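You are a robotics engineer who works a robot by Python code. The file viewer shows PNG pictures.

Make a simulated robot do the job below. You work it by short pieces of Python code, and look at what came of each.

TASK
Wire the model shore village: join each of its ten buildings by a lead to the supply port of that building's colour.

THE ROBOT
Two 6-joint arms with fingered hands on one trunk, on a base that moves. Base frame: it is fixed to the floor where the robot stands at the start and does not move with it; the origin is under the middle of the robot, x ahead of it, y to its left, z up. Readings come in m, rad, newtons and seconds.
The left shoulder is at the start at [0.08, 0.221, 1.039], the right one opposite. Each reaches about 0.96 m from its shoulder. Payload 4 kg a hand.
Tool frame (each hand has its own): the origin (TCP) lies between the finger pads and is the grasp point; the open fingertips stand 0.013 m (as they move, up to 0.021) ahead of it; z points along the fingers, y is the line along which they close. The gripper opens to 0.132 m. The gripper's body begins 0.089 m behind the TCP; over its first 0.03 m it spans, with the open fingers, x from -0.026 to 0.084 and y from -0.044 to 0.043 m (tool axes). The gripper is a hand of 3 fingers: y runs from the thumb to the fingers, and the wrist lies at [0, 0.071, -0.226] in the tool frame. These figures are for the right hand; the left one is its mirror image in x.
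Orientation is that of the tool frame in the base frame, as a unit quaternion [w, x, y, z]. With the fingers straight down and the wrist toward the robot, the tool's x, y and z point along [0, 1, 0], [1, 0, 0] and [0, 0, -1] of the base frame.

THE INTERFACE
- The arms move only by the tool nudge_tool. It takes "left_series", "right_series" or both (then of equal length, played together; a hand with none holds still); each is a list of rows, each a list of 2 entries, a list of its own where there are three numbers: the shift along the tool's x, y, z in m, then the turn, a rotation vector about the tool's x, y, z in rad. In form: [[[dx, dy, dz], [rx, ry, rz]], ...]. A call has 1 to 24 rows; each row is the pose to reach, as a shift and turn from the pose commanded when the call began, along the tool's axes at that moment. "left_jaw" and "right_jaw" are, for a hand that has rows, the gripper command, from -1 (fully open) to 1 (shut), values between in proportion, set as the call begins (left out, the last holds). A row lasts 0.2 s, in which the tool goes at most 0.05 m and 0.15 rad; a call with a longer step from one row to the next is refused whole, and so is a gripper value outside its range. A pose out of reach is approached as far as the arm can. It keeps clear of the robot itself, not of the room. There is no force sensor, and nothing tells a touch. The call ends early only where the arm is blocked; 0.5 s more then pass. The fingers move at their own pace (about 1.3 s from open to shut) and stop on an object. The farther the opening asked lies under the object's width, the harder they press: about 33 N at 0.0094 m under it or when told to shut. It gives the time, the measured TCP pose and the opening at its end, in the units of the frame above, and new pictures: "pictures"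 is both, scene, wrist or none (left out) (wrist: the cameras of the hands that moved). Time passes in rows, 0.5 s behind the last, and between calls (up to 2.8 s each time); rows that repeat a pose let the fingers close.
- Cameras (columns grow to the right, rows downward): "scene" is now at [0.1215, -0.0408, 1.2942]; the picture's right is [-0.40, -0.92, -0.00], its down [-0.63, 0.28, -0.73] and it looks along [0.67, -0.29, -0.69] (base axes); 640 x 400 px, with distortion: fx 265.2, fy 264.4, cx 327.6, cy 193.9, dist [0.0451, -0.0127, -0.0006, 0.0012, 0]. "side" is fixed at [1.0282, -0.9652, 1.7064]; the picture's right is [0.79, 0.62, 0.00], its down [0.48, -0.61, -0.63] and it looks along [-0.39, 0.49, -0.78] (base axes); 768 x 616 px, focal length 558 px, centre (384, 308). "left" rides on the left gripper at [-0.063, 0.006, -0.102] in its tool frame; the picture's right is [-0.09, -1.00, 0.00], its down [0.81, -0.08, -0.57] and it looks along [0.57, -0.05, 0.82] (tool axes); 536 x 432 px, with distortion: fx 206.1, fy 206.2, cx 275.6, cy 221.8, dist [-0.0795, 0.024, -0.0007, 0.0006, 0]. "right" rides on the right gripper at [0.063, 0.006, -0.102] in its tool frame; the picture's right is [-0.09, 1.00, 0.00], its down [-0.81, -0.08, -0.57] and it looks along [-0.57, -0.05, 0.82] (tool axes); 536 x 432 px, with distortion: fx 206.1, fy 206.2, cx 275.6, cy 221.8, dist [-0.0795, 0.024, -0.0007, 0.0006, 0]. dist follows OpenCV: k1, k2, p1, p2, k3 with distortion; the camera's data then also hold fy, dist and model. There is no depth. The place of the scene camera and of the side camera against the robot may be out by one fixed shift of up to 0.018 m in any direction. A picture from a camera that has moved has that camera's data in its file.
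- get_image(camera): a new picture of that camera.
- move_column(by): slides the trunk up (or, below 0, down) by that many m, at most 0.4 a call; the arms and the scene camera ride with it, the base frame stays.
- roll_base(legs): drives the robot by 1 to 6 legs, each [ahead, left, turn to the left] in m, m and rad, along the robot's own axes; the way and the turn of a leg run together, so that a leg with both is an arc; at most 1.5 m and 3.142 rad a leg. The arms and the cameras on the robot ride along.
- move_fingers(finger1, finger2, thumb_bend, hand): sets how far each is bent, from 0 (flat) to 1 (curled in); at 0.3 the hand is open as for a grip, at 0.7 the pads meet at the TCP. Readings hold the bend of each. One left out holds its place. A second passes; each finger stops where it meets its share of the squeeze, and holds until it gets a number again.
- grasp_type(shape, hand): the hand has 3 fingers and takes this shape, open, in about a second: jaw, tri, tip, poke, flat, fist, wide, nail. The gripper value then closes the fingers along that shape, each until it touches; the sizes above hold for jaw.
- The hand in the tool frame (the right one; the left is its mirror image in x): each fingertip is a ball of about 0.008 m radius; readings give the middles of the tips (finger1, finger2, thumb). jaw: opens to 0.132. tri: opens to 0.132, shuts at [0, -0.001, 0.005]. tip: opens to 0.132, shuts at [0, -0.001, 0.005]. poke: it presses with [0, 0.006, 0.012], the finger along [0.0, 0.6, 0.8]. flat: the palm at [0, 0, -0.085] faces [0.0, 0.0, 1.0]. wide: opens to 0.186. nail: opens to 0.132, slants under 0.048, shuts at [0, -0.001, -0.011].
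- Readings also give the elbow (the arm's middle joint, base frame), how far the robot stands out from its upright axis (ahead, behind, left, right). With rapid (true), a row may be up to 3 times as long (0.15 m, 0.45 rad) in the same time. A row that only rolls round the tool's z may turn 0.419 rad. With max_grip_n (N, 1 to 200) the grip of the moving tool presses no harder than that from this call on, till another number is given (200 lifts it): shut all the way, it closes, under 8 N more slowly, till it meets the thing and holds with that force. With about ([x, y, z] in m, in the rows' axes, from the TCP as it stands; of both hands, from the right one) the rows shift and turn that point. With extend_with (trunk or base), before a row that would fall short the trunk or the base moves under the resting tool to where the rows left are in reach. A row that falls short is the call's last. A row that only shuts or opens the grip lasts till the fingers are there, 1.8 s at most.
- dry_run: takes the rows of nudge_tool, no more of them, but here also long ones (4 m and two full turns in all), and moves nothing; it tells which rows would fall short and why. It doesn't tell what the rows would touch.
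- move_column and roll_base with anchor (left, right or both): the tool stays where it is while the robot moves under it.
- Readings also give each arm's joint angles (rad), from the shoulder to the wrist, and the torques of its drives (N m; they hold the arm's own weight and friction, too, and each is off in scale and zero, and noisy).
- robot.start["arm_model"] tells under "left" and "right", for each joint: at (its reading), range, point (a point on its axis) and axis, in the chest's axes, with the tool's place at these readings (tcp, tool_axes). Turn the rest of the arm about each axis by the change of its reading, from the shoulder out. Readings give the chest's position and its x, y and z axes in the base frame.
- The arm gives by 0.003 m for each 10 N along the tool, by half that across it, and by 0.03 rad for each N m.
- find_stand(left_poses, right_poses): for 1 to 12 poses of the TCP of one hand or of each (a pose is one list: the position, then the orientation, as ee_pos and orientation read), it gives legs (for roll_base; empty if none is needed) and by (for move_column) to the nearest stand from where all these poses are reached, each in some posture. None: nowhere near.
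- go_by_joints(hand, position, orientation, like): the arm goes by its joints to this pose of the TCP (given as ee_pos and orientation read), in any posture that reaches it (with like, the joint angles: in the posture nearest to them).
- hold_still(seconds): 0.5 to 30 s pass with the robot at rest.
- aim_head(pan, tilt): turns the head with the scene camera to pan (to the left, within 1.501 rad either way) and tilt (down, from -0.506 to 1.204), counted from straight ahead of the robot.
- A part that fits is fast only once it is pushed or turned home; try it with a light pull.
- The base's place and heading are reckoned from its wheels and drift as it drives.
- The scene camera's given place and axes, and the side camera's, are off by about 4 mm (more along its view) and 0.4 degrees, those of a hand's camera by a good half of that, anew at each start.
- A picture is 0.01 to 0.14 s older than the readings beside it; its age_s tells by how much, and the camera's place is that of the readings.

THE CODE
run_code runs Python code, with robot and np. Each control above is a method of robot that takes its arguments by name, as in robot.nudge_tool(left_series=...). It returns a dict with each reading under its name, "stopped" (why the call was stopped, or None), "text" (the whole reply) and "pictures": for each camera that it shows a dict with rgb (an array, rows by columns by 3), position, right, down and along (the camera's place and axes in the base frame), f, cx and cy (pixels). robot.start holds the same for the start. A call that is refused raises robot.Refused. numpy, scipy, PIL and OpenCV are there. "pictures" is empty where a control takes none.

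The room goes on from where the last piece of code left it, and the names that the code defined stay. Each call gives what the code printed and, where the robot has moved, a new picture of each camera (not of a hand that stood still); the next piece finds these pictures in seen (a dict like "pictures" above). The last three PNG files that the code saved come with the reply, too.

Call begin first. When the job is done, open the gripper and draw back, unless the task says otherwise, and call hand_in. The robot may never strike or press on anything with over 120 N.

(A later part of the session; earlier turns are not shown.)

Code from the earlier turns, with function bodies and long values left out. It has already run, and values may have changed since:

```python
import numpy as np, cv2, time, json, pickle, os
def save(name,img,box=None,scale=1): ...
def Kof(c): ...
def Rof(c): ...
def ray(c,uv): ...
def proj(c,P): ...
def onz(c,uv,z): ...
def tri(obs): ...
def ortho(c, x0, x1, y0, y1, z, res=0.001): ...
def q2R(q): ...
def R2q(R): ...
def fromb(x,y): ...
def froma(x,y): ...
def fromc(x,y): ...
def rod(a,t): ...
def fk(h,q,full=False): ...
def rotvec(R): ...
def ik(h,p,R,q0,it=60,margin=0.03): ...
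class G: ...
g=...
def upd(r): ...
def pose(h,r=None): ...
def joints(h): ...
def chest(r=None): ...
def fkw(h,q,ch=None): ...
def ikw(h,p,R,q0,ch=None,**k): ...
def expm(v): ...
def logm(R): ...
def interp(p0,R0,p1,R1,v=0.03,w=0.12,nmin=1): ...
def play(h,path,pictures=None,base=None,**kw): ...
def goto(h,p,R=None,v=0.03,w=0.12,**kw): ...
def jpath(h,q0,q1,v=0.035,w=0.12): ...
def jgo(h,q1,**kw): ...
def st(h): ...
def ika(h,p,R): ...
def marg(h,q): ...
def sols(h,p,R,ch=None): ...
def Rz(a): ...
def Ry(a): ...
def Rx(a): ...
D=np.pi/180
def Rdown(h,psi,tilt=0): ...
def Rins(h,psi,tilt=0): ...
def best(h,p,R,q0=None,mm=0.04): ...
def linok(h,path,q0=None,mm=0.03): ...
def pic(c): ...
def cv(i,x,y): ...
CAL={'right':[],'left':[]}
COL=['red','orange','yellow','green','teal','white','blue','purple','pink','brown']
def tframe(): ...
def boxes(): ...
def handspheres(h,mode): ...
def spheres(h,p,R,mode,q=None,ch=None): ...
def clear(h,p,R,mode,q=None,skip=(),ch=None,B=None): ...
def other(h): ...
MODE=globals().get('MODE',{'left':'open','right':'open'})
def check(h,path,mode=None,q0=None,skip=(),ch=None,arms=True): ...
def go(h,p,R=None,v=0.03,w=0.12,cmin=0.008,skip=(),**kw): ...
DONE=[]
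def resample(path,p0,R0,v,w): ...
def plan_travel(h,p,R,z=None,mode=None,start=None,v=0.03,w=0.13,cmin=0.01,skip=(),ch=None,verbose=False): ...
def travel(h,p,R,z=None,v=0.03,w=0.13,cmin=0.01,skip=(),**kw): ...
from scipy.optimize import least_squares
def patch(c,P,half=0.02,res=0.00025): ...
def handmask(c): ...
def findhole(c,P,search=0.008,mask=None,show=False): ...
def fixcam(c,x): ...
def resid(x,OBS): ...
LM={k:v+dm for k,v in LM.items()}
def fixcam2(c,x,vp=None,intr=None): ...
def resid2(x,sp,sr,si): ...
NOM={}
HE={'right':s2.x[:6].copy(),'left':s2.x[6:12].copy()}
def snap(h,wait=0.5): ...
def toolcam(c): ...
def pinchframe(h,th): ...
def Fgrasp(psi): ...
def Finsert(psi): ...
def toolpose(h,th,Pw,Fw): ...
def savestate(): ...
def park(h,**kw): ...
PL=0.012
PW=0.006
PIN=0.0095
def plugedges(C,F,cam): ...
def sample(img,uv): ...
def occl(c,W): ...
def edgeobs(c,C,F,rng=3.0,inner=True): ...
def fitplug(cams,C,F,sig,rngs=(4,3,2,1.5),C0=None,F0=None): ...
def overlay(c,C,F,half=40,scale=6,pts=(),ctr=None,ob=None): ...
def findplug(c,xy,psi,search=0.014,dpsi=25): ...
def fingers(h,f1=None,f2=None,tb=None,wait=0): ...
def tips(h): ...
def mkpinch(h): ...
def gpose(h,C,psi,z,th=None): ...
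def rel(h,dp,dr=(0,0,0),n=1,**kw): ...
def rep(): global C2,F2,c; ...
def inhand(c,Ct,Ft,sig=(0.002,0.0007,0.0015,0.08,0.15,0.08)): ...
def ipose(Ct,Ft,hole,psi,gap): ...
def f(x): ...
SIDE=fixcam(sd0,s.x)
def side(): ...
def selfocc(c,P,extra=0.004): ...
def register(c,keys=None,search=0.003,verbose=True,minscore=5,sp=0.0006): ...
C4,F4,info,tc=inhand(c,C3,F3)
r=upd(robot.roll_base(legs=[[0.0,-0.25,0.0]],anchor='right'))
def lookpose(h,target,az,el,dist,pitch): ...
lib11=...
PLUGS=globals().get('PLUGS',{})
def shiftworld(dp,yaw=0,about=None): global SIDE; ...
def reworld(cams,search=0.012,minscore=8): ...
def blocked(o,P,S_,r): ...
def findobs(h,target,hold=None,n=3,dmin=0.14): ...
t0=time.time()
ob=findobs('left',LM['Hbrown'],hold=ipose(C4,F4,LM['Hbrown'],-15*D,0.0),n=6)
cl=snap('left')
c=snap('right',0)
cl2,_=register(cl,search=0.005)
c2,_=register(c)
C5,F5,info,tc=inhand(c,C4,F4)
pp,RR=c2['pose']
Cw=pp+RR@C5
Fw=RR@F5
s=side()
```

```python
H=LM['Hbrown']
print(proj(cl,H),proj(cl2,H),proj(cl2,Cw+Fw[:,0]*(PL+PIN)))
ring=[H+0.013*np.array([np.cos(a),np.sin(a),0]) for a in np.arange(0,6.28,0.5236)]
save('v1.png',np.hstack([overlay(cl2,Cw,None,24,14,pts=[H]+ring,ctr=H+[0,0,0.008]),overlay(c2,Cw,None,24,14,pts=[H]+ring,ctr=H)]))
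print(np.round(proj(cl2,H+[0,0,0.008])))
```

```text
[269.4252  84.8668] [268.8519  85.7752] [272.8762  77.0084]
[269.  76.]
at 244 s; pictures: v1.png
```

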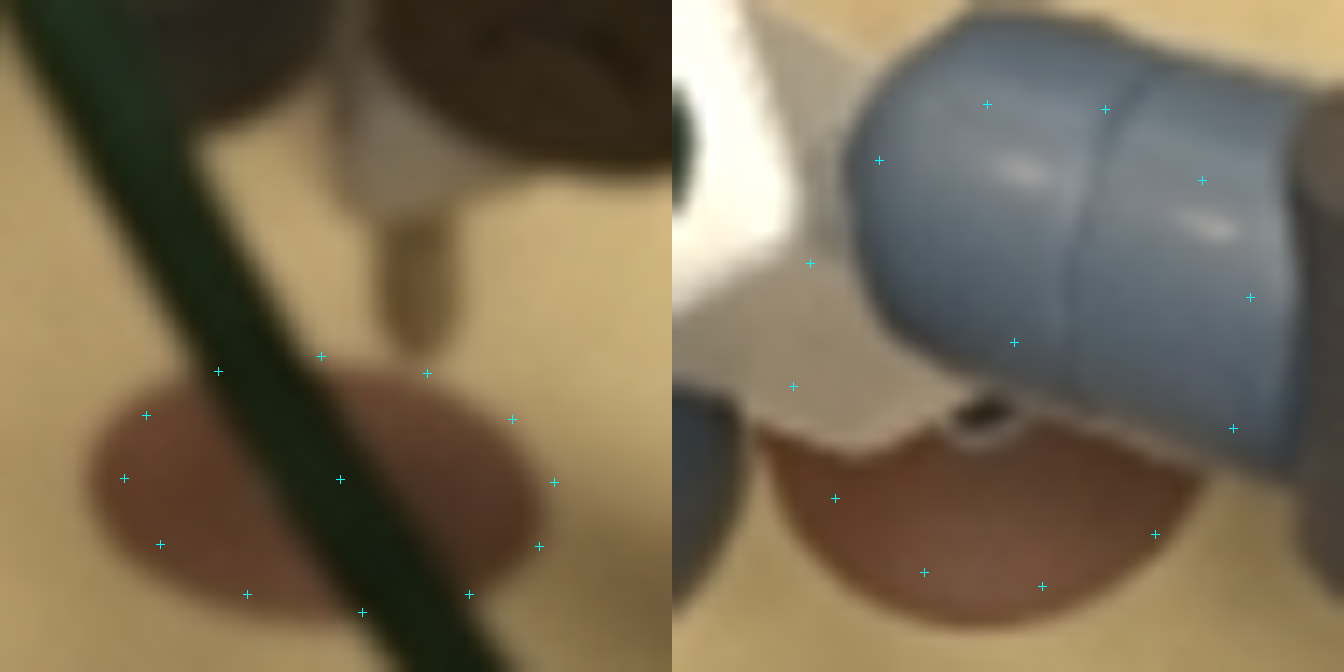

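```python
c_=fixcam(CAL['right'][8],HE['right']); st0=pickle.load(open('/workdir/state.pkl','rb'))['LM']
ims=[]
for cc,k in ((c_,'Hpurple'),(fixcam(CAL['right'][0],HE['right']),'Spink'),(fixcam(CAL['right'][6],HE['right']),'Spink')):
    o=findhole(cc,st0[k],0.004); im,W,uv=patch(cc,o['P'],0.03,0.000125); ims.append(im)
    o_,Rt=tframe(); f=cc['rgb'].astype(np.float32); s_=np.arange(0,0.026,0.0001)
    for dv in (Rt[:,0],-Rt[:,0],Rt[:,1],-Rt[:,1]):
        pr=sample(f,proj(cc,o['P']+np.outer(s_,dv))[None])[0]; gm=np.linalg.norm(pr[4:]-pr[:-4],axis=1); ss=s_[2:-2]
        m=ss>0.006; print(k,'edge',ss[m][gm[m].argmax()].round(4),'hole',ss[~m][gm[~m].argmax()].round(4),end=' | ')
    print()
save('v1.png',np.hstack(ims))
```

```text
Hpurple edge 0.0137 hole 0.0026 | Hpurple edge 0.0139 hole 0.0026 | Hpurple edge 0.0138 hole 0.003 | Hpurple edge 0.0139 hole 0.0025 | 
Spink edge 0.0241 hole 0.0032 | Spink edge 0.0242 hole 0.0029 | Spink edge 0.0199 hole 0.0032 | Spink edge 0.0202 hole 0.003 | 
Spink edge 0.0237 hole 0.0034 | Spink edge 0.0242 hole 0.0031 | Spink edge 0.0197 hole 0.0035 | Spink edge 0.02 hole 0.003 |
at 244 s; pictures: v1.png
```

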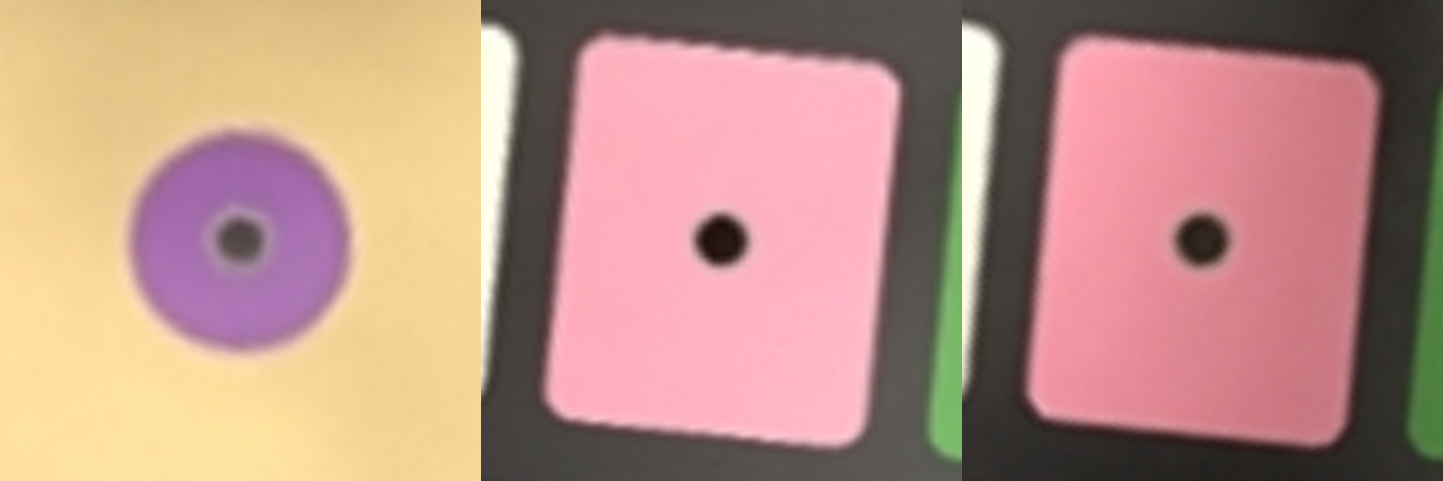

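```python
# reference colours from the calibration views
REFC={}
for k in st0:
    cs=[]
    for hh in CAL:
        for cc in CAL[hh]:
            c_=fixcam(cc,HE[hh])
            if np.linalg.norm(st0[k]-c_['position'])>0.36: continue
            o=findhole(c_,st0[k],0.003,handmask(cc))
            if o and o['score']>8: cs.append(o['col']/o['col'].sum())
    if cs: REFC[k]=np.median(cs,0)
for cn in COL:
    REFC.setdefault('H'+cn,REFC['S'+cn])
print({k:v.round(2).tolist() for k,v in REFC.items() if k[0]=='S'})
lib12 = r'''
def outline(k):
    if k[0]=='H':
        a=np.arange(40)*2*np.pi/40; N=np.c_[np.cos(a),np.sin(a),0*a]; return LM[k]+0.0139*N,N
    o,R=tframe(); ex=LM['Spurple']-LM['Swhite']; ex/=np.linalg.norm(ex); ey=np.array([-ex[1],ex[0],0]); P=[];N=[]
    for s in (-1,1):
        for t in np.linspace(-0.015,0.015,7): P.append(s*0.024*ex+t*ey); N.append(s*ex)
        for t in np.linspace(-0.019,0.019,9): P.append(s*0.020*ey+t*ex); N.append(s*ey)
    return LM[k]+np.array(P),np.array(N)
def hidden(c,W,others=()):
    h=c.get('hand'); o=c['position']; d=W-o; L=np.linalg.norm(d,axis=1); d/=L[:,None]; S_=[]
    if h:
        p,R=c['pose']; Ls=handspheres(h,MODE[h])[:-7]; S_.append(np.c_[Ls[:,:3]@R.T+p,Ls[:,3]])
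    for q in others: S_.append(q)
    if not S_: return np.zeros(len(W),bool)
    S_=np.vstack(S_); t=(S_[:,:3]-o)@d.T; dist=np.sqrt(np.maximum(((S_[:,:3]-o)**2).sum(1)[:,None]-t*t,0))
    return ((dist<S_[:,3:4])&(t<L[None])&(t>0)).any(0)
def register(c,focus,rad=0.13,rngs=(6,4,2.5,1.5),sp=0.002,sr=0.002,verbose=True,others=()):
    ks=[k for k in LM if np.linalg.norm(LM[k]-LM[focus])<rad and k[0]==focus[0]]
    W=[];N=[];KK=[]
    for k in ks:
        w,n=outline(k); W.append(w); N.append(n); KK+=[k]*len(w)
    W=np.vstack(W);N=np.vstack(N);KK=np.array(KK); Hh,Ww=c['rgb'].shape[:2]
    Q=(W-c['position'])@Rof(c); uv=proj(c,W)
    ok=(Q[:,2]>0.03)&(np.hypot(Q[:,0],Q[:,1])<1.7*Q[:,2])&(uv[:,0]>9)&(uv[:,0]<Ww-9)&(uv[:,1]>9)&(uv[:,1]<Hh-9)&~hidden(c,W,others)
    W,N,KK=W[ok],N[ok],KK[ok]
    if len(W)<4:
        print('register: nothing in view'); d=dict(c); d['nreg']=0; d['shift']=np.zeros(6); return d
    if 'f32' not in c: c['f32']=c['rgb'].astype(np.float32)
    ref=np.array([REFC[k] for k in KK]); Rc=Rof(c); p=LM[focus]; p_,R_=c.get('pose',(np.zeros(3),np.eye(3)))
    def mk(x):
        d=dict(c); Rv=expm(x[3:6]); d['position']=p+x[:3]+Rv@(c['position']-p); d['right'],d['down'],d['along']=(Rv@Rc).T; d['pose']=(p+x[:3]+Rv@(p_-p),Rv@R_); return d
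    x=np.zeros(6); blur=2.6 if c.get('hand')=='left' else 1.8
    for rng in rngs:
        d=mk(x); uv=proj(d,W); t=proj(d,W+0.001*np.c_[-N[:,1],N[:,0],N[:,2]])-uv; t/=np.linalg.norm(t,axis=1)[:,None]; n=np.c_[-t[:,1],t[:,0]]
        n*=np.sign(((proj(d,W+0.001*N)-uv)*n).sum(1))[:,None]
        m=int(round(blur/0.25)); s=np.arange(-int(rng*4)-m,int(rng*4)+m+1)*0.25
        pr=sample(c['f32'],uv[:,None]+n[:,None]*s[None,:,None]); ch=pr/(pr.sum(2,keepdims=True)+1)
        ins=ch[:,:-2*m]; outs=ch[:,2*m:]; mag=np.linalg.norm(pr[:,m+2:len(s)-m+2]-pr[:,m-2:len(s)-m-2],axis=2); s=s[m:-m]
        good=np.exp(-(np.linalg.norm(ins-ref[:,None],axis=2)/0.085)**2)
        if focus[0]=='H': good*=np.exp(-(np.linalg.norm(outs-np.array([0.425,0.355,0.22]),axis=2)/0.06)**2)
        else: good*=np.clip((pr[:,:-2*m].sum(2)/(pr[:,2*m:].sum(2)+1)-1.1)/0.4,0,1)*np.exp(-(np.linalg.norm(outs-np.array([0.36,0.335,0.305]),axis=2)/0.1)**2)
        j=(mag*good)[:,2:-2].argmax(1)+2; ii=np.arange(len(j))
        for it in range(3): j=np.clip(np.where(mag[ii,j+1]>mag[ii,j],j+1,np.where(mag[ii,j-1]>mag[ii,j],j-1,j)),2,len(s)-3)
        a,b,cc=mag[ii,j-2],mag[ii,j],mag[ii,j+2]; den=a-2*b+cc; off=np.clip(0.25*(a-cc)/np.minimum(den,-1e-3),-0.5,0.5)
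        hit=uv+n*(s[j]+off)[:,None]; w=np.clip((b-4)/12,0,1)*np.clip(good[ii,j]*2-0.3,0,1)*np.where(KK==focus,1,0.5)
        def f(x):
            e=((proj(mk(x),W)-hit)*n).sum(1)/max(0.35,rng*0.2); e=np.sign(e)*np.sqrt(2*np.log1p(e*e/2))
            return np.r_[e*w,x[:2]/sp,x[2]/0.0006,x[3:]/sr]
        so=least_squares(f,x,x_scale=0.001); x=so.x
    d=mk(x); e=((proj(d,W)-hit)*n).sum(1); inl=(w>0.2)&(np.abs(e)<0.7); d['nreg']=int(inl.sum()); d['shift']=x; d['hits']=hit[inl]
    if verbose: print('reg',c.get('hand','side'),'n',d['nreg'],'/',int((w>0.2).sum()),'focus',int((inl&(KK==focus)).sum()),'shift',(x*1000).round(1))
    return d
'''
open('/workdir/lib12.py','w').write(lib12); exec(lib12)
c2=register(c,'Hbrown'); cl2=register(cl,'Hbrown')
ring=outline('Hbrown')[0][::3]
pp,RR=c2['pose']; Cw=pp+RR@C5; Fw=RR@F5; print('axis',Fw[:,0],'tip-hole',Cw+Fw[:,0]*(PL+PIN)-H)
save('v1.png',np.hstack([overlay(cl2,Cw,Fw,24,12,pts=[H]+list(ring),ctr=H+[0,0,0.008]),overlay(c2,Cw,Fw,32,9,pts=[H]+list(ring),ctr=H+[0,0,0.012])]))
```

```text
{'Steal': [0.18000000715255737, 0.4300000071525574, 0.4000000059604645], 'Sred': [0.5899999737739563, 0.2199999988079071, 0.18000000715255737], 'Spurple': [0.36000001430511475, 0.23999999463558197, 0.38999998569488525], 'Sbrown': [0.44999998807907104, 0.3199999928474426, 0.23000000417232513], 'Syellow': [0.41999998688697815, 0.38999998569488525, 0.1899999976158142], 'Sblue': [0.20999999344348907, 0.30000001192092896, 0.49000000953674316], 'Sorange': [0.5400000214576721, 0.3199999928474426, 0.14000000059604645], 'Swhite': [0.3400000035762787, 0.3400000035762787, 0.3199999928474426], 'Spink': [0.4000000059604645, 0.28999999165534973, 0.3100000023841858], 'Sgreen': [0.28999999165534973, 0.46000000834465027, 0.25]}
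reg right n 15 / 15 focus 15 shift [ 0.  -2.1 -0.  -0.  -0.  -0. ]
reg left n 70 / 74 focus 34 shift [-0.2 -2.2  0.8 -2.4 -0.1  0.5]
axis [-0.0827 -0.0342 -0.996 ] tip-hole [-0.0021 -0.0041  0.0077]
at 244 s; pictures: v1.png
```

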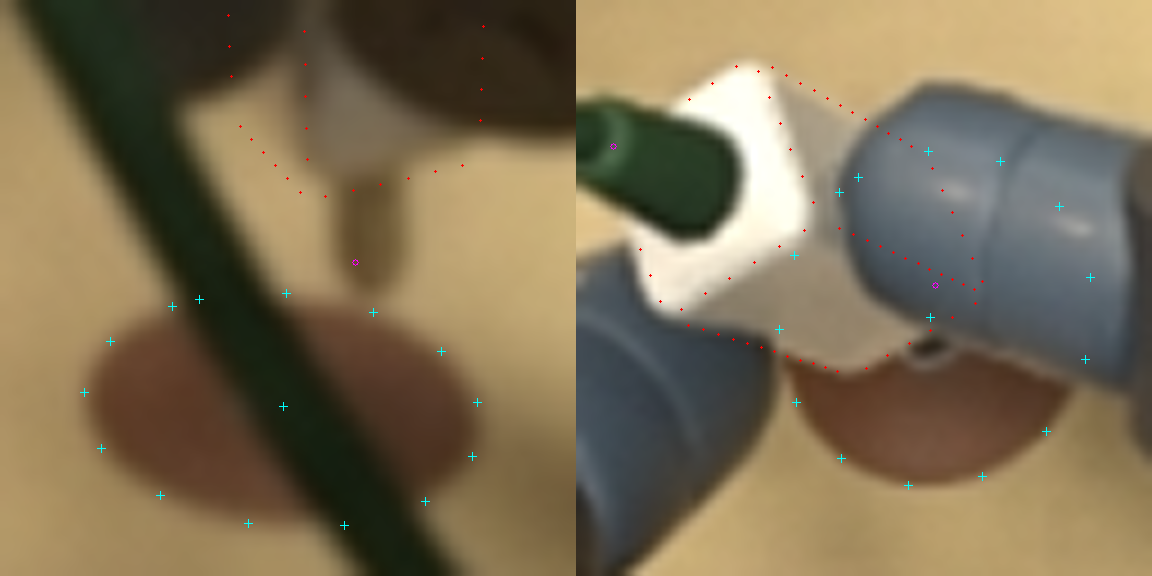

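```python
lib13 = r'''
PIN=0.010; PR=0.0025
def pinedges(C,F,cam):
    v=F.T@(cam-C)-np.array([PL+PIN/2,0,0]); v/=np.linalg.norm(v); a=np.array([1.,0,0]); n=np.cross(a,v); n/=np.linalg.norm(n); m=np.cross(v,n); m*=np.sign(m[0])
    P=[];T=[];M=[]
    for s in np.arange(PL+0.001,PL+PIN-PR+1e-6,0.0013):
        for sg in (-1,1): P.append(s*a+sg*PR*n); T.append(a); M.append(sg*n)
    for ph in (-0.9,-0.45,0,0.45,0.9):
        o=np.cos(ph)*m+np.sin(ph)*n; P.append((PL+PIN-PR)*a+PR*o); T.append(-np.sin(ph)*m+np.cos(ph)*n); M.append(o)
    P=np.array(P); ok=[]
    for p in P:
        S_=p+np.outer(np.linspace(0,0.03,61),v); ok.append(not np.any((np.abs(S_)<[PL+0.0007,PW+0.0007,PW+0.0007]).all(1)))
    ok=np.array(ok); return P[ok],np.array(T)[ok],np.array(M)[ok]
def holdspheres(h,pr=None,tp=None):
    p,R=pr or pose(h); L=handspheres(h,MODE[h]).copy(); tp=tips(h) if tp is None else tp; ex=[]
    for j,s in ((0,1),(2,-1)):
        for k in np.linspace(0,0.03,7): ex.append(np.r_[tp[j]+np.array([0,s*0.78,-0.62])*k,0.009+k*0.08])
    L=np.vstack([L,ex]); return np.c_[L[:,:3]@R.T+p,L[:,3]]
def pinobs(c,C,F,rng):
    P,T,M=pinedges(C,F,c['position'])
    if len(P):
        ok=~hidden(dict(position=c['position']),P@F.T+C,[c['occ']]); P,T,M=P[ok],T[ok],M[ok]
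    if len(P)<2: return dict(P=np.zeros((1,3)),n=np.zeros((1,2)),uv=np.zeros((1,2)),w=np.zeros(1),K=np.zeros(1))
    W=P@F.T+C; uv=proj(c,W); t=proj(c,W+0.001*T@F.T)-uv; t/=np.linalg.norm(t,axis=1)[:,None]; n=np.c_[-t[:,1],t[:,0]]
    n*=np.sign(((proj(c,W+0.001*M@F.T)-uv)*n).sum(1))[:,None]
    if 'f32' not in c: c['f32']=c['rgb'].astype(np.float32)
    # common shift of the whole outline first, then each point
    def gradat(q): return np.linalg.norm(sample(c['f32'],q+0.6*n)-sample(c['f32'],q-0.6*n),axis=-1)
    sh=np.array([(i,j) for i in np.arange(-rng,rng+.01,0.25) for j in np.arange(-rng,rng+.01,0.25)])
    gs=gradat(uv[None]+sh[:,None]); sc_=np.sqrt(gs).mean(1)*np.exp(-0.15*(sh**2).sum(1)/rng**2); b=sh[sc_.argmax()]
    s=np.arange(-1,1.01,0.125); gm=gradat(uv[None]+b+s[:,None,None]*n[None]); j=gm.argmax(0); mg=gm.max(0)
    w=np.clip((mg-4)/12,0,1)*((j>0)&(j<len(s)-1))*np.where(np.abs(T[:,0])>0.99,1,0.5)
    return dict(P=P,n=n,uv=uv+b+n*s[j][:,None],w=w,K=np.ones(len(P)))
_edgeobs=globals().get('_edgeobs',edgeobs)
def edgeobs(c,C,F,rng=3.0,inner=True):
    if 'occ' in c: return pinobs(c,C,F,rng)
    return _edgeobs(c,C,F,rng,inner)
def tipof(C,F): return C+F[:,0]*(PL+PIN)
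def moveplug(h,Cw,Fw,tip,straight=True,pr=None,n=1,dyaw=0,**kw):
    """relative move that takes the plug's tip to tip and (optionally) its axis to the vertical"""
    p,R=pr; a=Fw[:,0]; ax=np.cross(a,[0,0,-1.]); dr=ax/max(1e-9,np.linalg.norm(ax))*np.arccos(np.clip(-a[2],-1,1))*float(straight)
    Rv=Rz(dyaw)@expm(dr); p1=np.array(tip)+Rv@(p-tipof(Cw,Fw)); n=max(n,int(np.ceil(np.linalg.norm(logm(Rv))/0.06)))
    rows=[[(R.T@(p1-p)*k/n).tolist(),(R.T@logm(Rv)*k/n).tolist()] for k in range(1,n+1)]
    return upd(robot.nudge_tool(**{h+'_series':rows},**kw))
def measure(h,key,Ct,Ft,obs=True,show=True,sig=(0.0015,0.0007,0.0012,0.08,0.12,0.06)):
    H=LM[key]; c=snap(h); c2=register(c,key); pp,RR=c2['pose']; cams=[c2]
    if obs:
        co=snap(other(h),0); hs=holdspheres(h,c2['pose']); co=register(co,key,others=[hs]); co['occ']=hs; cams.append(co)
    C1,F1,i1=fitplug([c2],pp+RR@Ct,RR@Ft,sig); Cw,Fw,info=C1,F1,i1
    s='own: tip %s axis %s'%(((tipof(C1,F1)-H)*1000).round(1),F1[:2,0].round(3))
    if obs:
        Cw,Fw,info=fitplug(cams,C1,F1,sig,C0=pp+RR@Ct,F0=RR@Ft); s+=' | both: tip %s axis %s pinpts %.1f'%(((tipof(Cw,Fw)-H)*1000).round(1),Fw[:2,0].round(3),info['ob'][1]['w'].sum())
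    print(s,'rms %.2f'%info['rms'],'moved in hand',(info['x'][:3]*1000).round(1),(info['x'][3:6]/D).round(1))
    ring=list(outline(key)[0][::3]); ims=[overlay(c2,Cw,Fw,32,7,pts=[H]+ring,ctr=Cw+Fw[:,0]*0.006)]
    if obs: ims.append(overlay(co,Cw,Fw,28,8,pts=[H]+ring,ctr=(H+Cw)/2,ob=info['ob'][1]))
    g.im=np.hstack(ims)
    if show: save('m.png',g.im)
    g.cams=cams
    return dict(C=Cw,F=Fw,pr=(pp,RR),Ct=RR.T@(Cw-pp),Ft=RR.T@Fw,err=tipof(Cw,Fw)-H,info=info,shift=c2['shift'],nreg=c2['nreg'])
'''
open('/workdir/lib13.py','w').write(lib13); exec(lib13)
shiftworld(np.array([0,0.0021,0])); H=LM['Hbrown']
m=measure('right','Hbrown',C5,F5,show=False); im1=g.im
moveplug('right',m['C'],m['F'],H+[0,0,0.004],pr=m['pr'],n=2)
m=measure('right','Hbrown',m['Ct'],m['Ft'],show=False); save('m.png',np.vstack([im1,g.im]))
```

```text
reg right n 15 / 15 focus 15 shift [ 0.1  0.   0.1  0.  -0.   0. ]
reg left n 72 / 73 focus 33 shift [-0.1 -0.1  0.8 -2.2 -0.7  0.5]
own: tip [-2.3 -4.2  7.8] axis [-0.076 -0.037] | both: tip [-2.9 -4.7  8.5] axis [-0.084 -0.049] pinpts 9.5 rms 0.59 moved in hand [-1.  -0.6 -0.6] [ 1.1 -0.1 -0.9]
reg right n 13 / 13 focus 13 shift [ 0.7  0.  -0.  -0.   0.  -0. ]
reg left n 72 / 73 focus 32 shift [-0.  -0.2  0.7 -1.8 -0.3  0.1]
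own: tip [-0.7 -0.2  4.2] axis [ 0.004 -0.001] | both: tip [-0.3  0.2  3.8] axis [0.007 0.007] pinpts 5.6 rms 0.69 moved in hand [0.3 0.2 0.2] [-0.8 -0.2  0.4]
at 246 s; pictures: scene, right, side, m.png
```

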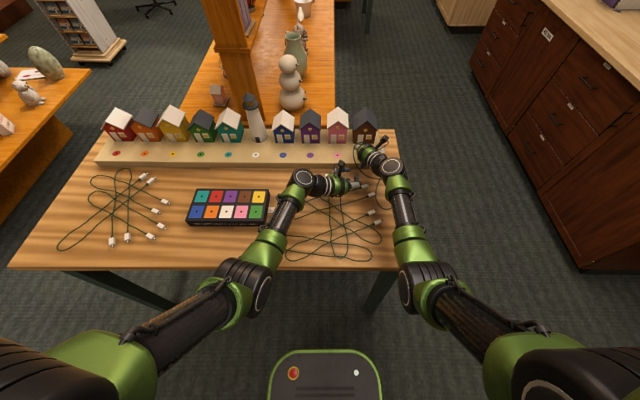

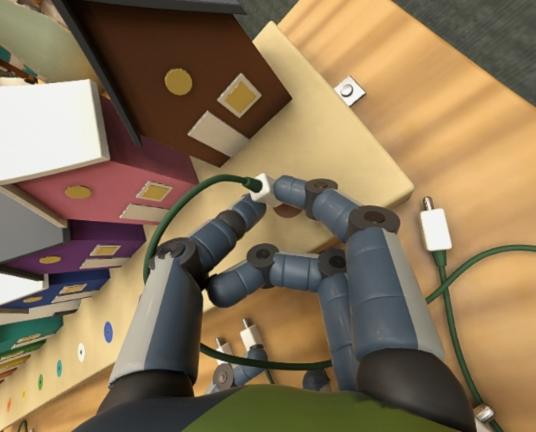

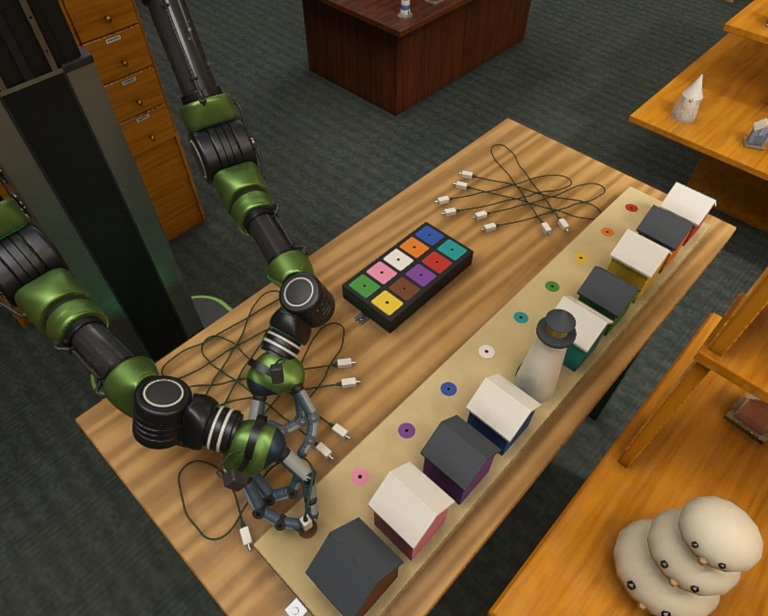

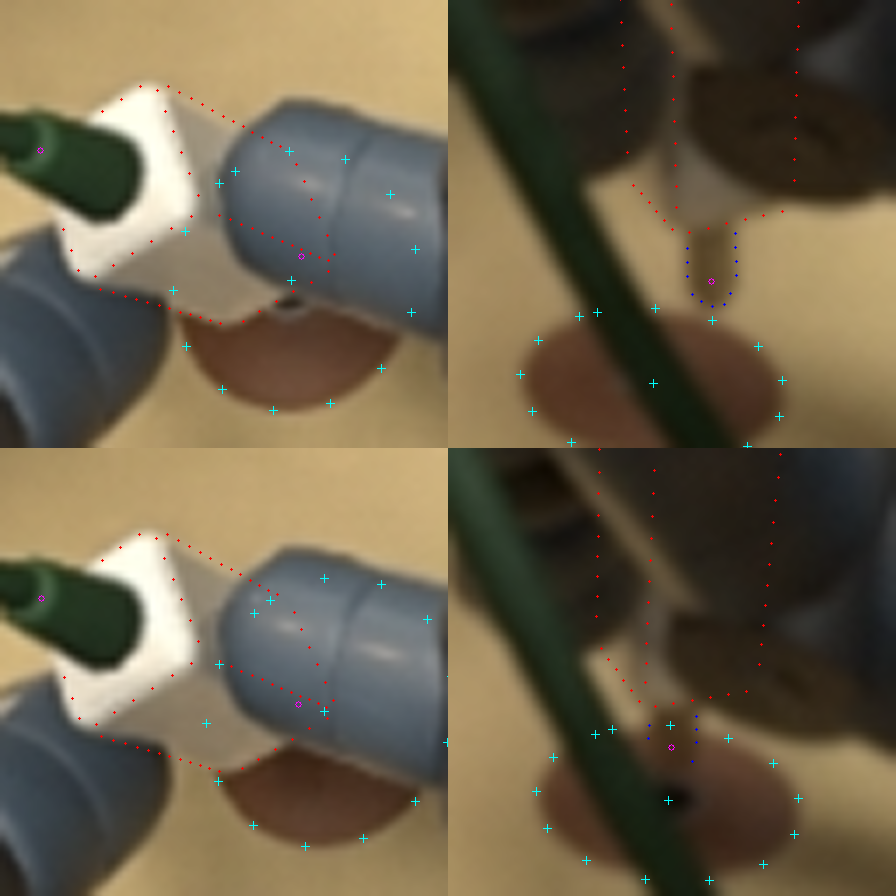

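```python
h='right'; ims=[]
def force(h):
    q=joints(h); pc,Rc,pts,axs=fk(h,q,True); return np.array(g.r[h+'_joint torques'])[[1,3]]
print(force(h))
for dz in ([0.0003,-0.0002,-0.004],[0,0,-0.003],[0,0,-0.003],[0,0,-0.003]):
    rel(h,dz,n=2); m=measure(h,'Hbrown',m['Ct'],m['Ft'],show=False); print('   torque',force(h),tips(h)[[0,2]].tolist()); ims.append(g.im)
    if np.abs(m['info']['x'][3:6]).max()>6*D: break
while len(ims)<4: ims.append(ims[-1]*0)
save('m.png',np.vstack([np.hstack(ims[:2]),np.hstack(ims[2:])]),None,0.8)
```

```text
[25.57  7.04]
reg right n 13 / 13 focus 13 shift [ 0.2  0.2  0.   0.   0.  -0. ]
reg left n 57 / 61 focus 18 shift [ 0.2 -0.2  0.3 -0.2  0.3 -0. ]
own: tip [0.3 0.1 0.7] axis [0.026 0.012] | both: tip [0.2 0.  0.7] axis [0.024 0.009] pinpts 4.9 rms 0.66 moved in hand [-0.4 -0.  -0. ] [-0.1 -0.9  0.3]
   torque [26.26  6.76] [[0.012, 0.0103, 0.0058], [-0.0002, -0.012, 0.0063]]
reg right n 13 / 13 focus 13 shift [ 0.8 -0.6  0.  -0.  -0.  -0. ]
reg left n 52 / 53 focus 12 shift [ 0.4 -0.1  0.1  0.2 -0.1 -0.4]
own: tip [ 0.6  0.4 -1.9] axis [0.005 0.005] | both: tip [ 0.  -0.1 -1.1] axis [ 0.001 -0.006] pinpts 5.1 rms 0.66 moved in hand [-1.3 -0.2 -0.6] [ 3.   1.2 -1.1]
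   torque [24.07  5.55] [[0.0123, 0.0092, 0.0053], [-0.0001, -0.0123, 0.0069]]
reg right n 13 / 13 focus 13 shift [1.  0.8 0.1 0.  0.  0. ]
reg left n 48 / 49 focus 8 shift [ 1.7  0.5  0.4  0.6 -0.1 -0.3]
own: tip [-0.3 -0.3 -2. ] axis [-0.022 -0.003] | both: tip [-0.3 -0.3 -1.6] axis [-0.016 -0.   ] pinpts 4.1 rms 0.66 moved in hand [-1.4 -0.1 -0.6] [1.  1.1 0. ]
   torque [22.39  4.66] [[0.0123, 0.0092, 0.0053], [-0.0001, -0.0123, 0.0069]]
reg right n 13 / 13 focus 13 shift [ 1.3  1.1  0.1 -0.   0.   0. ]
reg left n 47 / 48 focus 7 shift [ 2.7  0.7  0.3 -0.4  0.2  0.3]
own: tip [-0.8 -0.6 -1.7] axis [ 0.004 -0.021] | both: tip [ 0.   0.1 -2.7] axis [ 0.01  -0.008] pinpts 3.0 rms 0.64 moved in hand [0.4 0.6 0.4] [-0.6 -1.4  0.1]
   torque [19.87  3.82] [[0.0123, 0.0092, 0.0053], [-0.0001, -0.0123, 0.0069]]
at 251 s; pictures: scene, right, side, m.png
```

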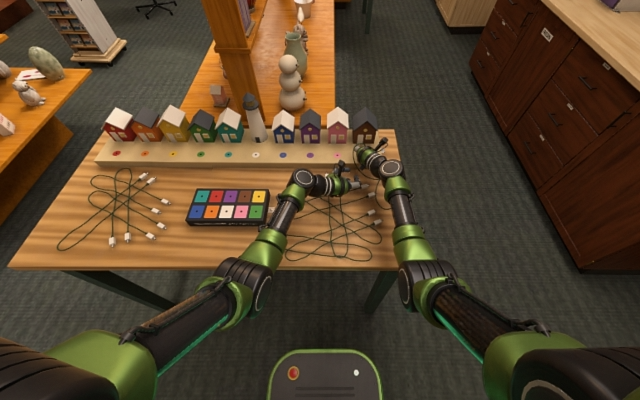

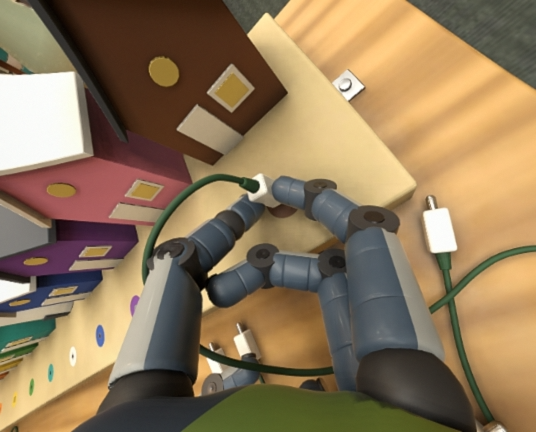

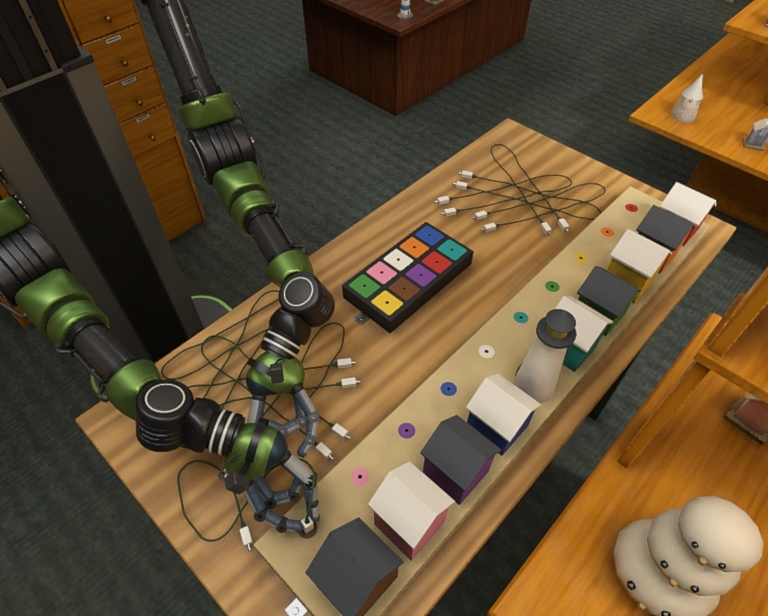

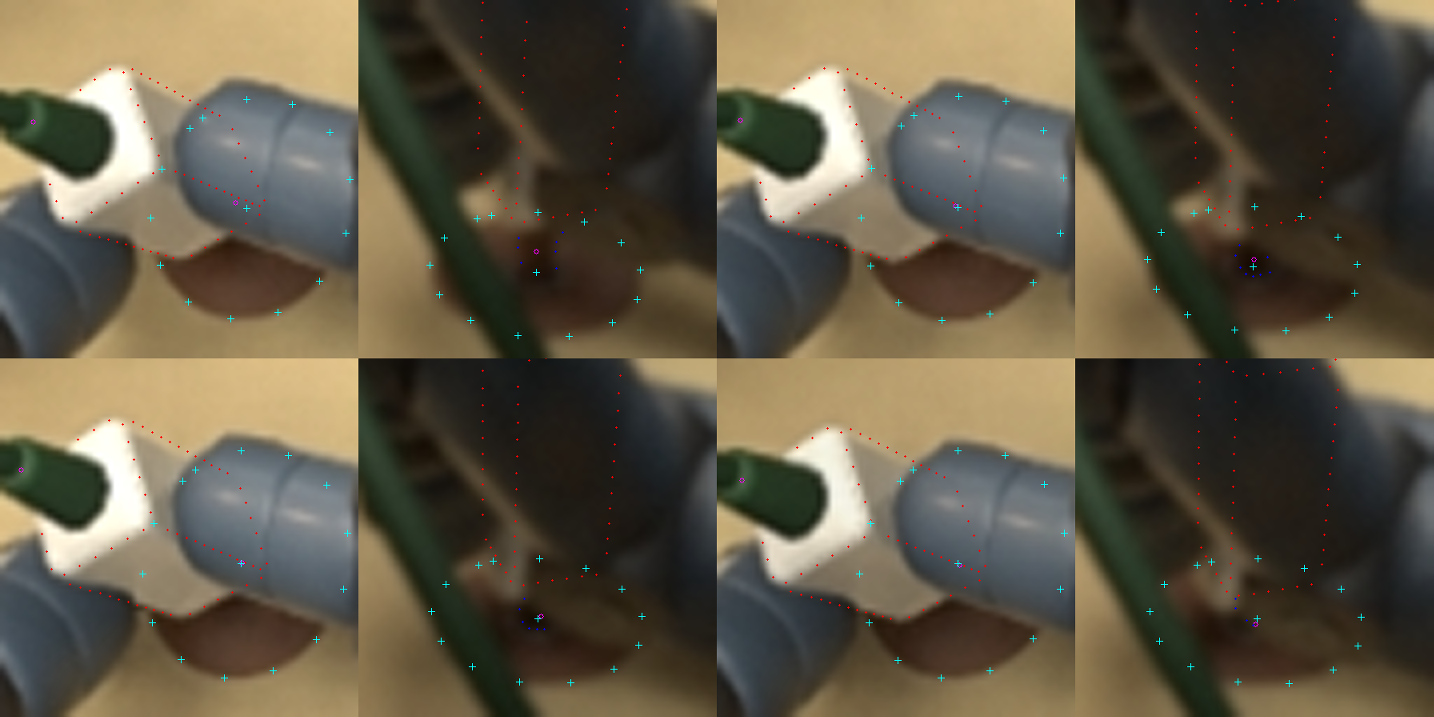

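```python
pp,RR=m['pr']; print(pp-H,RR[:,2],np.degrees(np.arcsin(-RR[2,2])))
L=handspheres(h,'pinch'); P_=L[:,:3]@RR.T+pp; o_,Rt=tframe()
for i in range(21): print(i,((P_[i]-H)@Rt*1000).round(1),'low',((P_[i,2]-L[i,3]-H[2])*1000).round(1))
print('Ct now',m['Ct'],'Ct before',C5)
s=side(); s2=register(s,'Hbrown')
save('v1.png',np.hstack([overlay(s2,m['C'],m['F'],40,8,pts=[H]),cv2.resize((255*(g.cams[1]['rgb'][20:120,230:330]/255.)**0.55).astype(np.uint8),(640,640),interpolation=cv2.INTER_CUBIC)]))
```

```text
[-0.0115  0.006   0.0176] [ 0.7513 -0.0812 -0.655 ] 40.91666949865647
0 [ -7.6 -14.4  15.1] low 7.1
1 [-14.3 -19.7  15.9] low 7.4
2 [-20.9 -24.9  16.7] low 7.7
3 [-33.4 -32.2  20.6] low 10.1
4 [-46.  -39.5  24.5] low 12.5
5 [-66.5 -34.8  46.6] low 33.6
6 [-87.1 -30.2  68.6] low 54.6
7 [-43.2  29.9  48.6] low 40.6
8 [-42.3  22.9  41.3] low 32.8
9 [-41.4  16.   34. ] low 25.0
10 [-47.3   5.   28.7] low 18.2
11 [-53.3  -6.   23.5] low 11.5
12 [-76.5 -11.1  38.7] low 25.7
13 [-99.8 -16.3  53.8] low 39.8
14 [-2.9 17.8 21.9] low 13.9
15 [-5.1 22.7 28.5] low 20.0
16 [-7.3 27.6 35. ] low 26.0
17 [-12.2  35.   46.2] low 35.7
18 [-17.   42.4  57.3] low 45.3
19 [-41.8  38.   74.5] low 61.5
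20 [-66.6  33.7  91.8] low 77.8
Ct now [ 0.01   -0.0016  0.0078] Ct before [ 0.0085 -0.0007  0.0108]
reg side n 58 / 59 focus 19 shift [ 0.2 -0.   0.1  0.2 -0.   0.2]
at 251 s; pictures: v1.png
```

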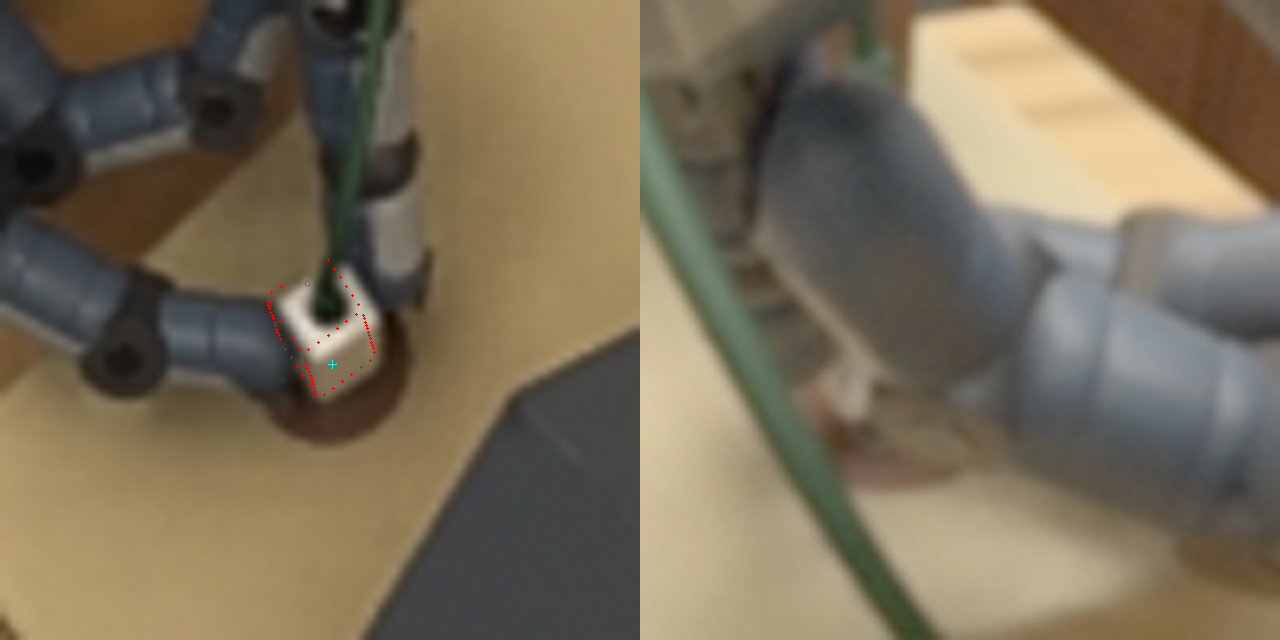

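```python
Ct0=np.array([0.0085,-0.0007,0.0105]); Ft0=m['Ft']
def state(tag=''):
    c=snap(h,0.5); c2=register(c,'Hbrown',verbose=False); pp,RR=c2['pose']; s2=register(side(),'Hbrown',verbose=False)
    Cw,Fw,info=fitplug([c2,s2],pp+RR@Ct0,RR@Ft0,(0.003,0.001,0.0015,0.08,0.12,0.06))
    print(tag,'tcp',((pp-H)*1000).round(1),'fk z',round((fkw(h,joints(h))[0][2]-H[2])*1000,1),'tq',force(h),'tip',((tipof(Cw,Fw)-H)*1000).round(1),Fw[:2,0].round(3),tips(h)[[0,2]].tolist())
    cl=pic('left')['rgb']
    return np.vstack([overlay(c2,Cw,Fw,30,5),overlay(s2,Cw,Fw,15,10),cv2.resize((255*(cl[50:110,240:300]/255.)**0.55).astype(np.uint8),(300,300),interpolation=cv2.INTER_CUBIC)])
ims=[state('0')]
for i in range(3):
    rel(h,[0,0,-0.002],n=2); ims.append(state(str(i+1)))
save('m.png',np.hstack(ims))
```

```text
0 tcp [-11.4   6.   17.6] fk z 19.9 tq [19.64  3.47] tip [ 0.1  0.5 -5.2] [-0.055 -0.03 ] [[0.0123, 0.0092, 0.0053], [-0.0001, -0.0123, 0.0069]]
1 tcp [-11.6   6.   16.7] fk z 18.5 tq [18.34  3.68] tip [-0.1  0.4 -5.7] [-0.056 -0.028] [[0.0129, 0.0091, 0.0043], [-0.0001, -0.0123, 0.0069]]
2 tcp [-11.6   5.8  14.5] fk z 16.6 tq [15.72  1.69] tip [ 0.1  0.7 -6.9] [-0.03  -0.023] [[0.0119, 0.0082, 0.0042], [0.0004, -0.0144, 0.0074]]
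3 tcp [-12.1   5.5  11.4] fk z 13.3 tq [18.12  2.83] tip [  0.1   0.3 -10.2] [-0.019 -0.029] [[0.0119, 0.0082, 0.0042], [0.0, -0.0131, 0.007]]
at 255 s; pictures: scene, right, side, m.png
```

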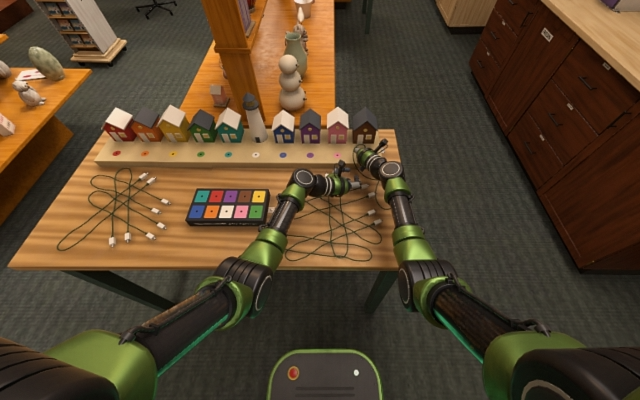

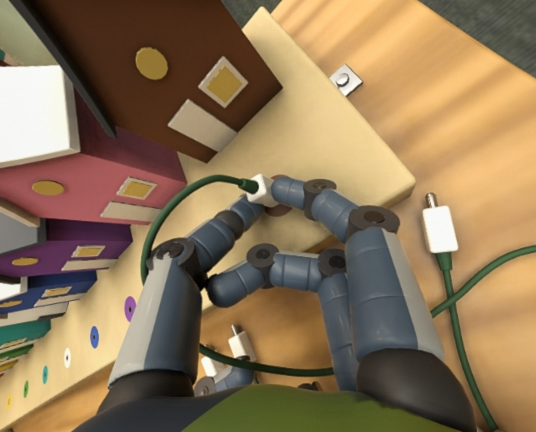

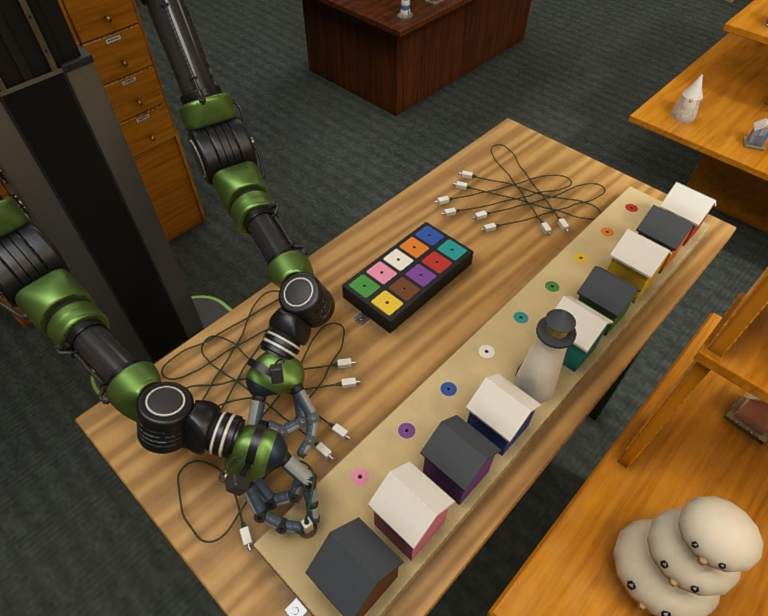

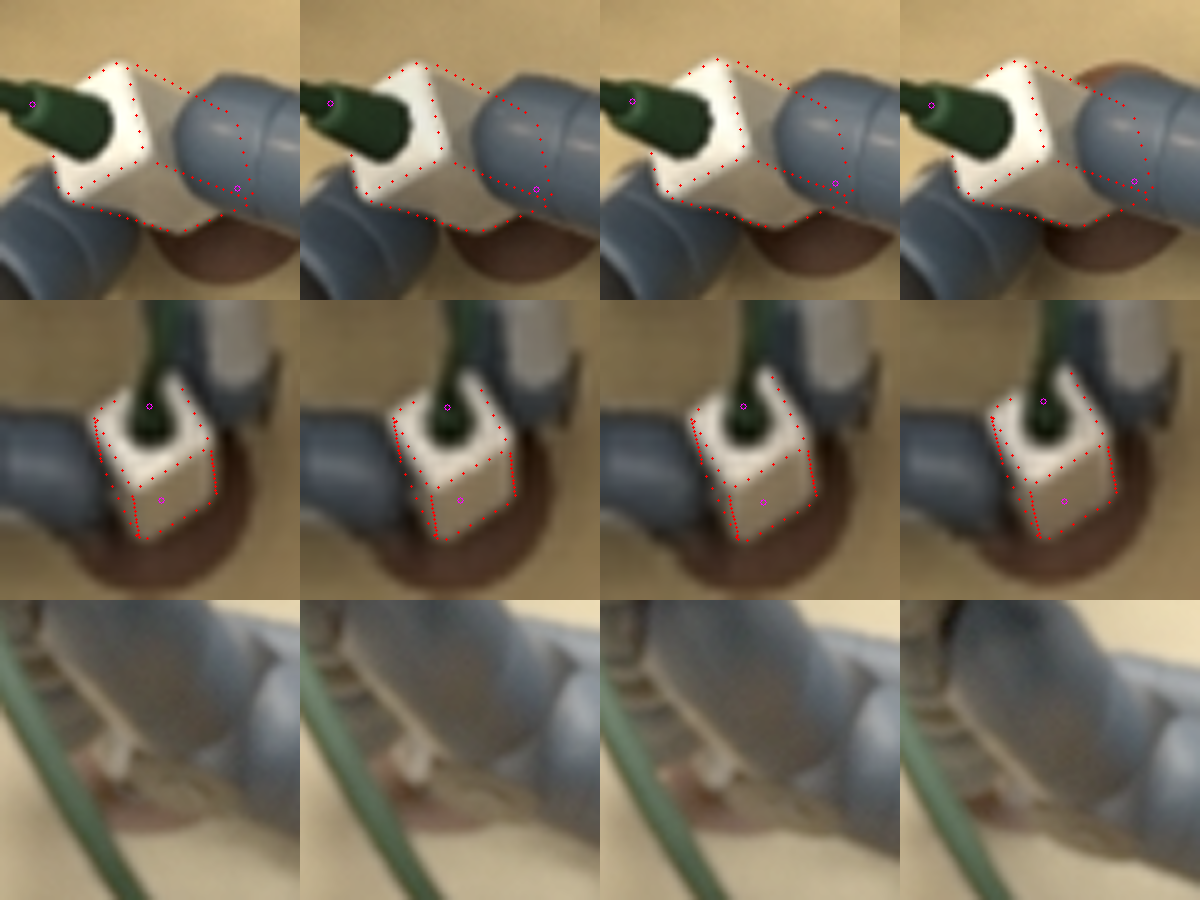

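```python
ims=[]
for dz in (0.005,0.003,0.002):
    rel(h,[0,0,dz],n=2); ims.append(state('up'))
fingers(h,0.63,None,0.64); ims.append(state('open'))
save('m.png',np.hstack(ims))
p,R=pose(h); back=-np.array([R[0,2],R[1,2],0]); back/=np.linalg.norm(back)
rel(h,back*0.03+[0,0,0.012],n=4); rel(h,back*0.03+[0,0,0.03],n=3)
c=snap(h); c2=register(c,'Hbrown'); s2=register(side(),'Hbrown')
Cw,Fw,info=fitplug([c2,s2],H+[0,0,0.012],m['F'],(0.003,0.001,0.001,0.15,0.05,0.05)); print('tip',(tipof(Cw,Fw)-H)*1000,Fw[:,0],info['rms'])
save('v1.png',np.hstack([overlay(c2,Cw,Fw,30,8),overlay(s2,Cw,Fw,20,12)]))
```

```text
up tcp [-12.2   5.8  12.3] fk z 14.5 tq [25.87  6.91] tip [  0.1   0.3 -10.2] [-0.018 -0.03 ] [[0.0115, 0.0092, 0.004], [0.0, -0.0131, 0.007]]
up tcp [-11.8   5.8  14.1] fk z 16.0 tq [31.53  9.33] tip [ -0.1   0.2 -10. ] [-0.042 -0.015] [[0.0114, 0.0098, 0.0052], [0.0, -0.0131, 0.007]]
up tcp [-11.    5.8  15.6] fk z 16.7 tq [35.26 11.7 ] tip [-0.3  0.3 -9.6] [-0.084  0.009] [[0.012, 0.0099, 0.0054], [-0.0002, -0.0127, 0.0068]]
open tcp [-11.7   6.   17.9] fk z 20.2 tq [25.52  7.04] tip [ 0.   0.1 -9.6] [-0.019 -0.038] [[0.0122, 0.0197, 0.0047], [0.0002, -0.0193, 0.0038]]
reg right n 49 / 49 focus 31 shift [ 1.   0.3  0.9  0.1 -0.2  0.4]
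reg side n 70 / 70 focus 30 shift [ 0.2 -0.1  0.1  0.3  0.   0.4]
tip [ 0.3623 -0.3214 -9.4824] [ 0.0255 -0.0678 -0.9974] 0.7091632517831105
at 264 s; pictures: scene, right, side, m.png, v1.png
```

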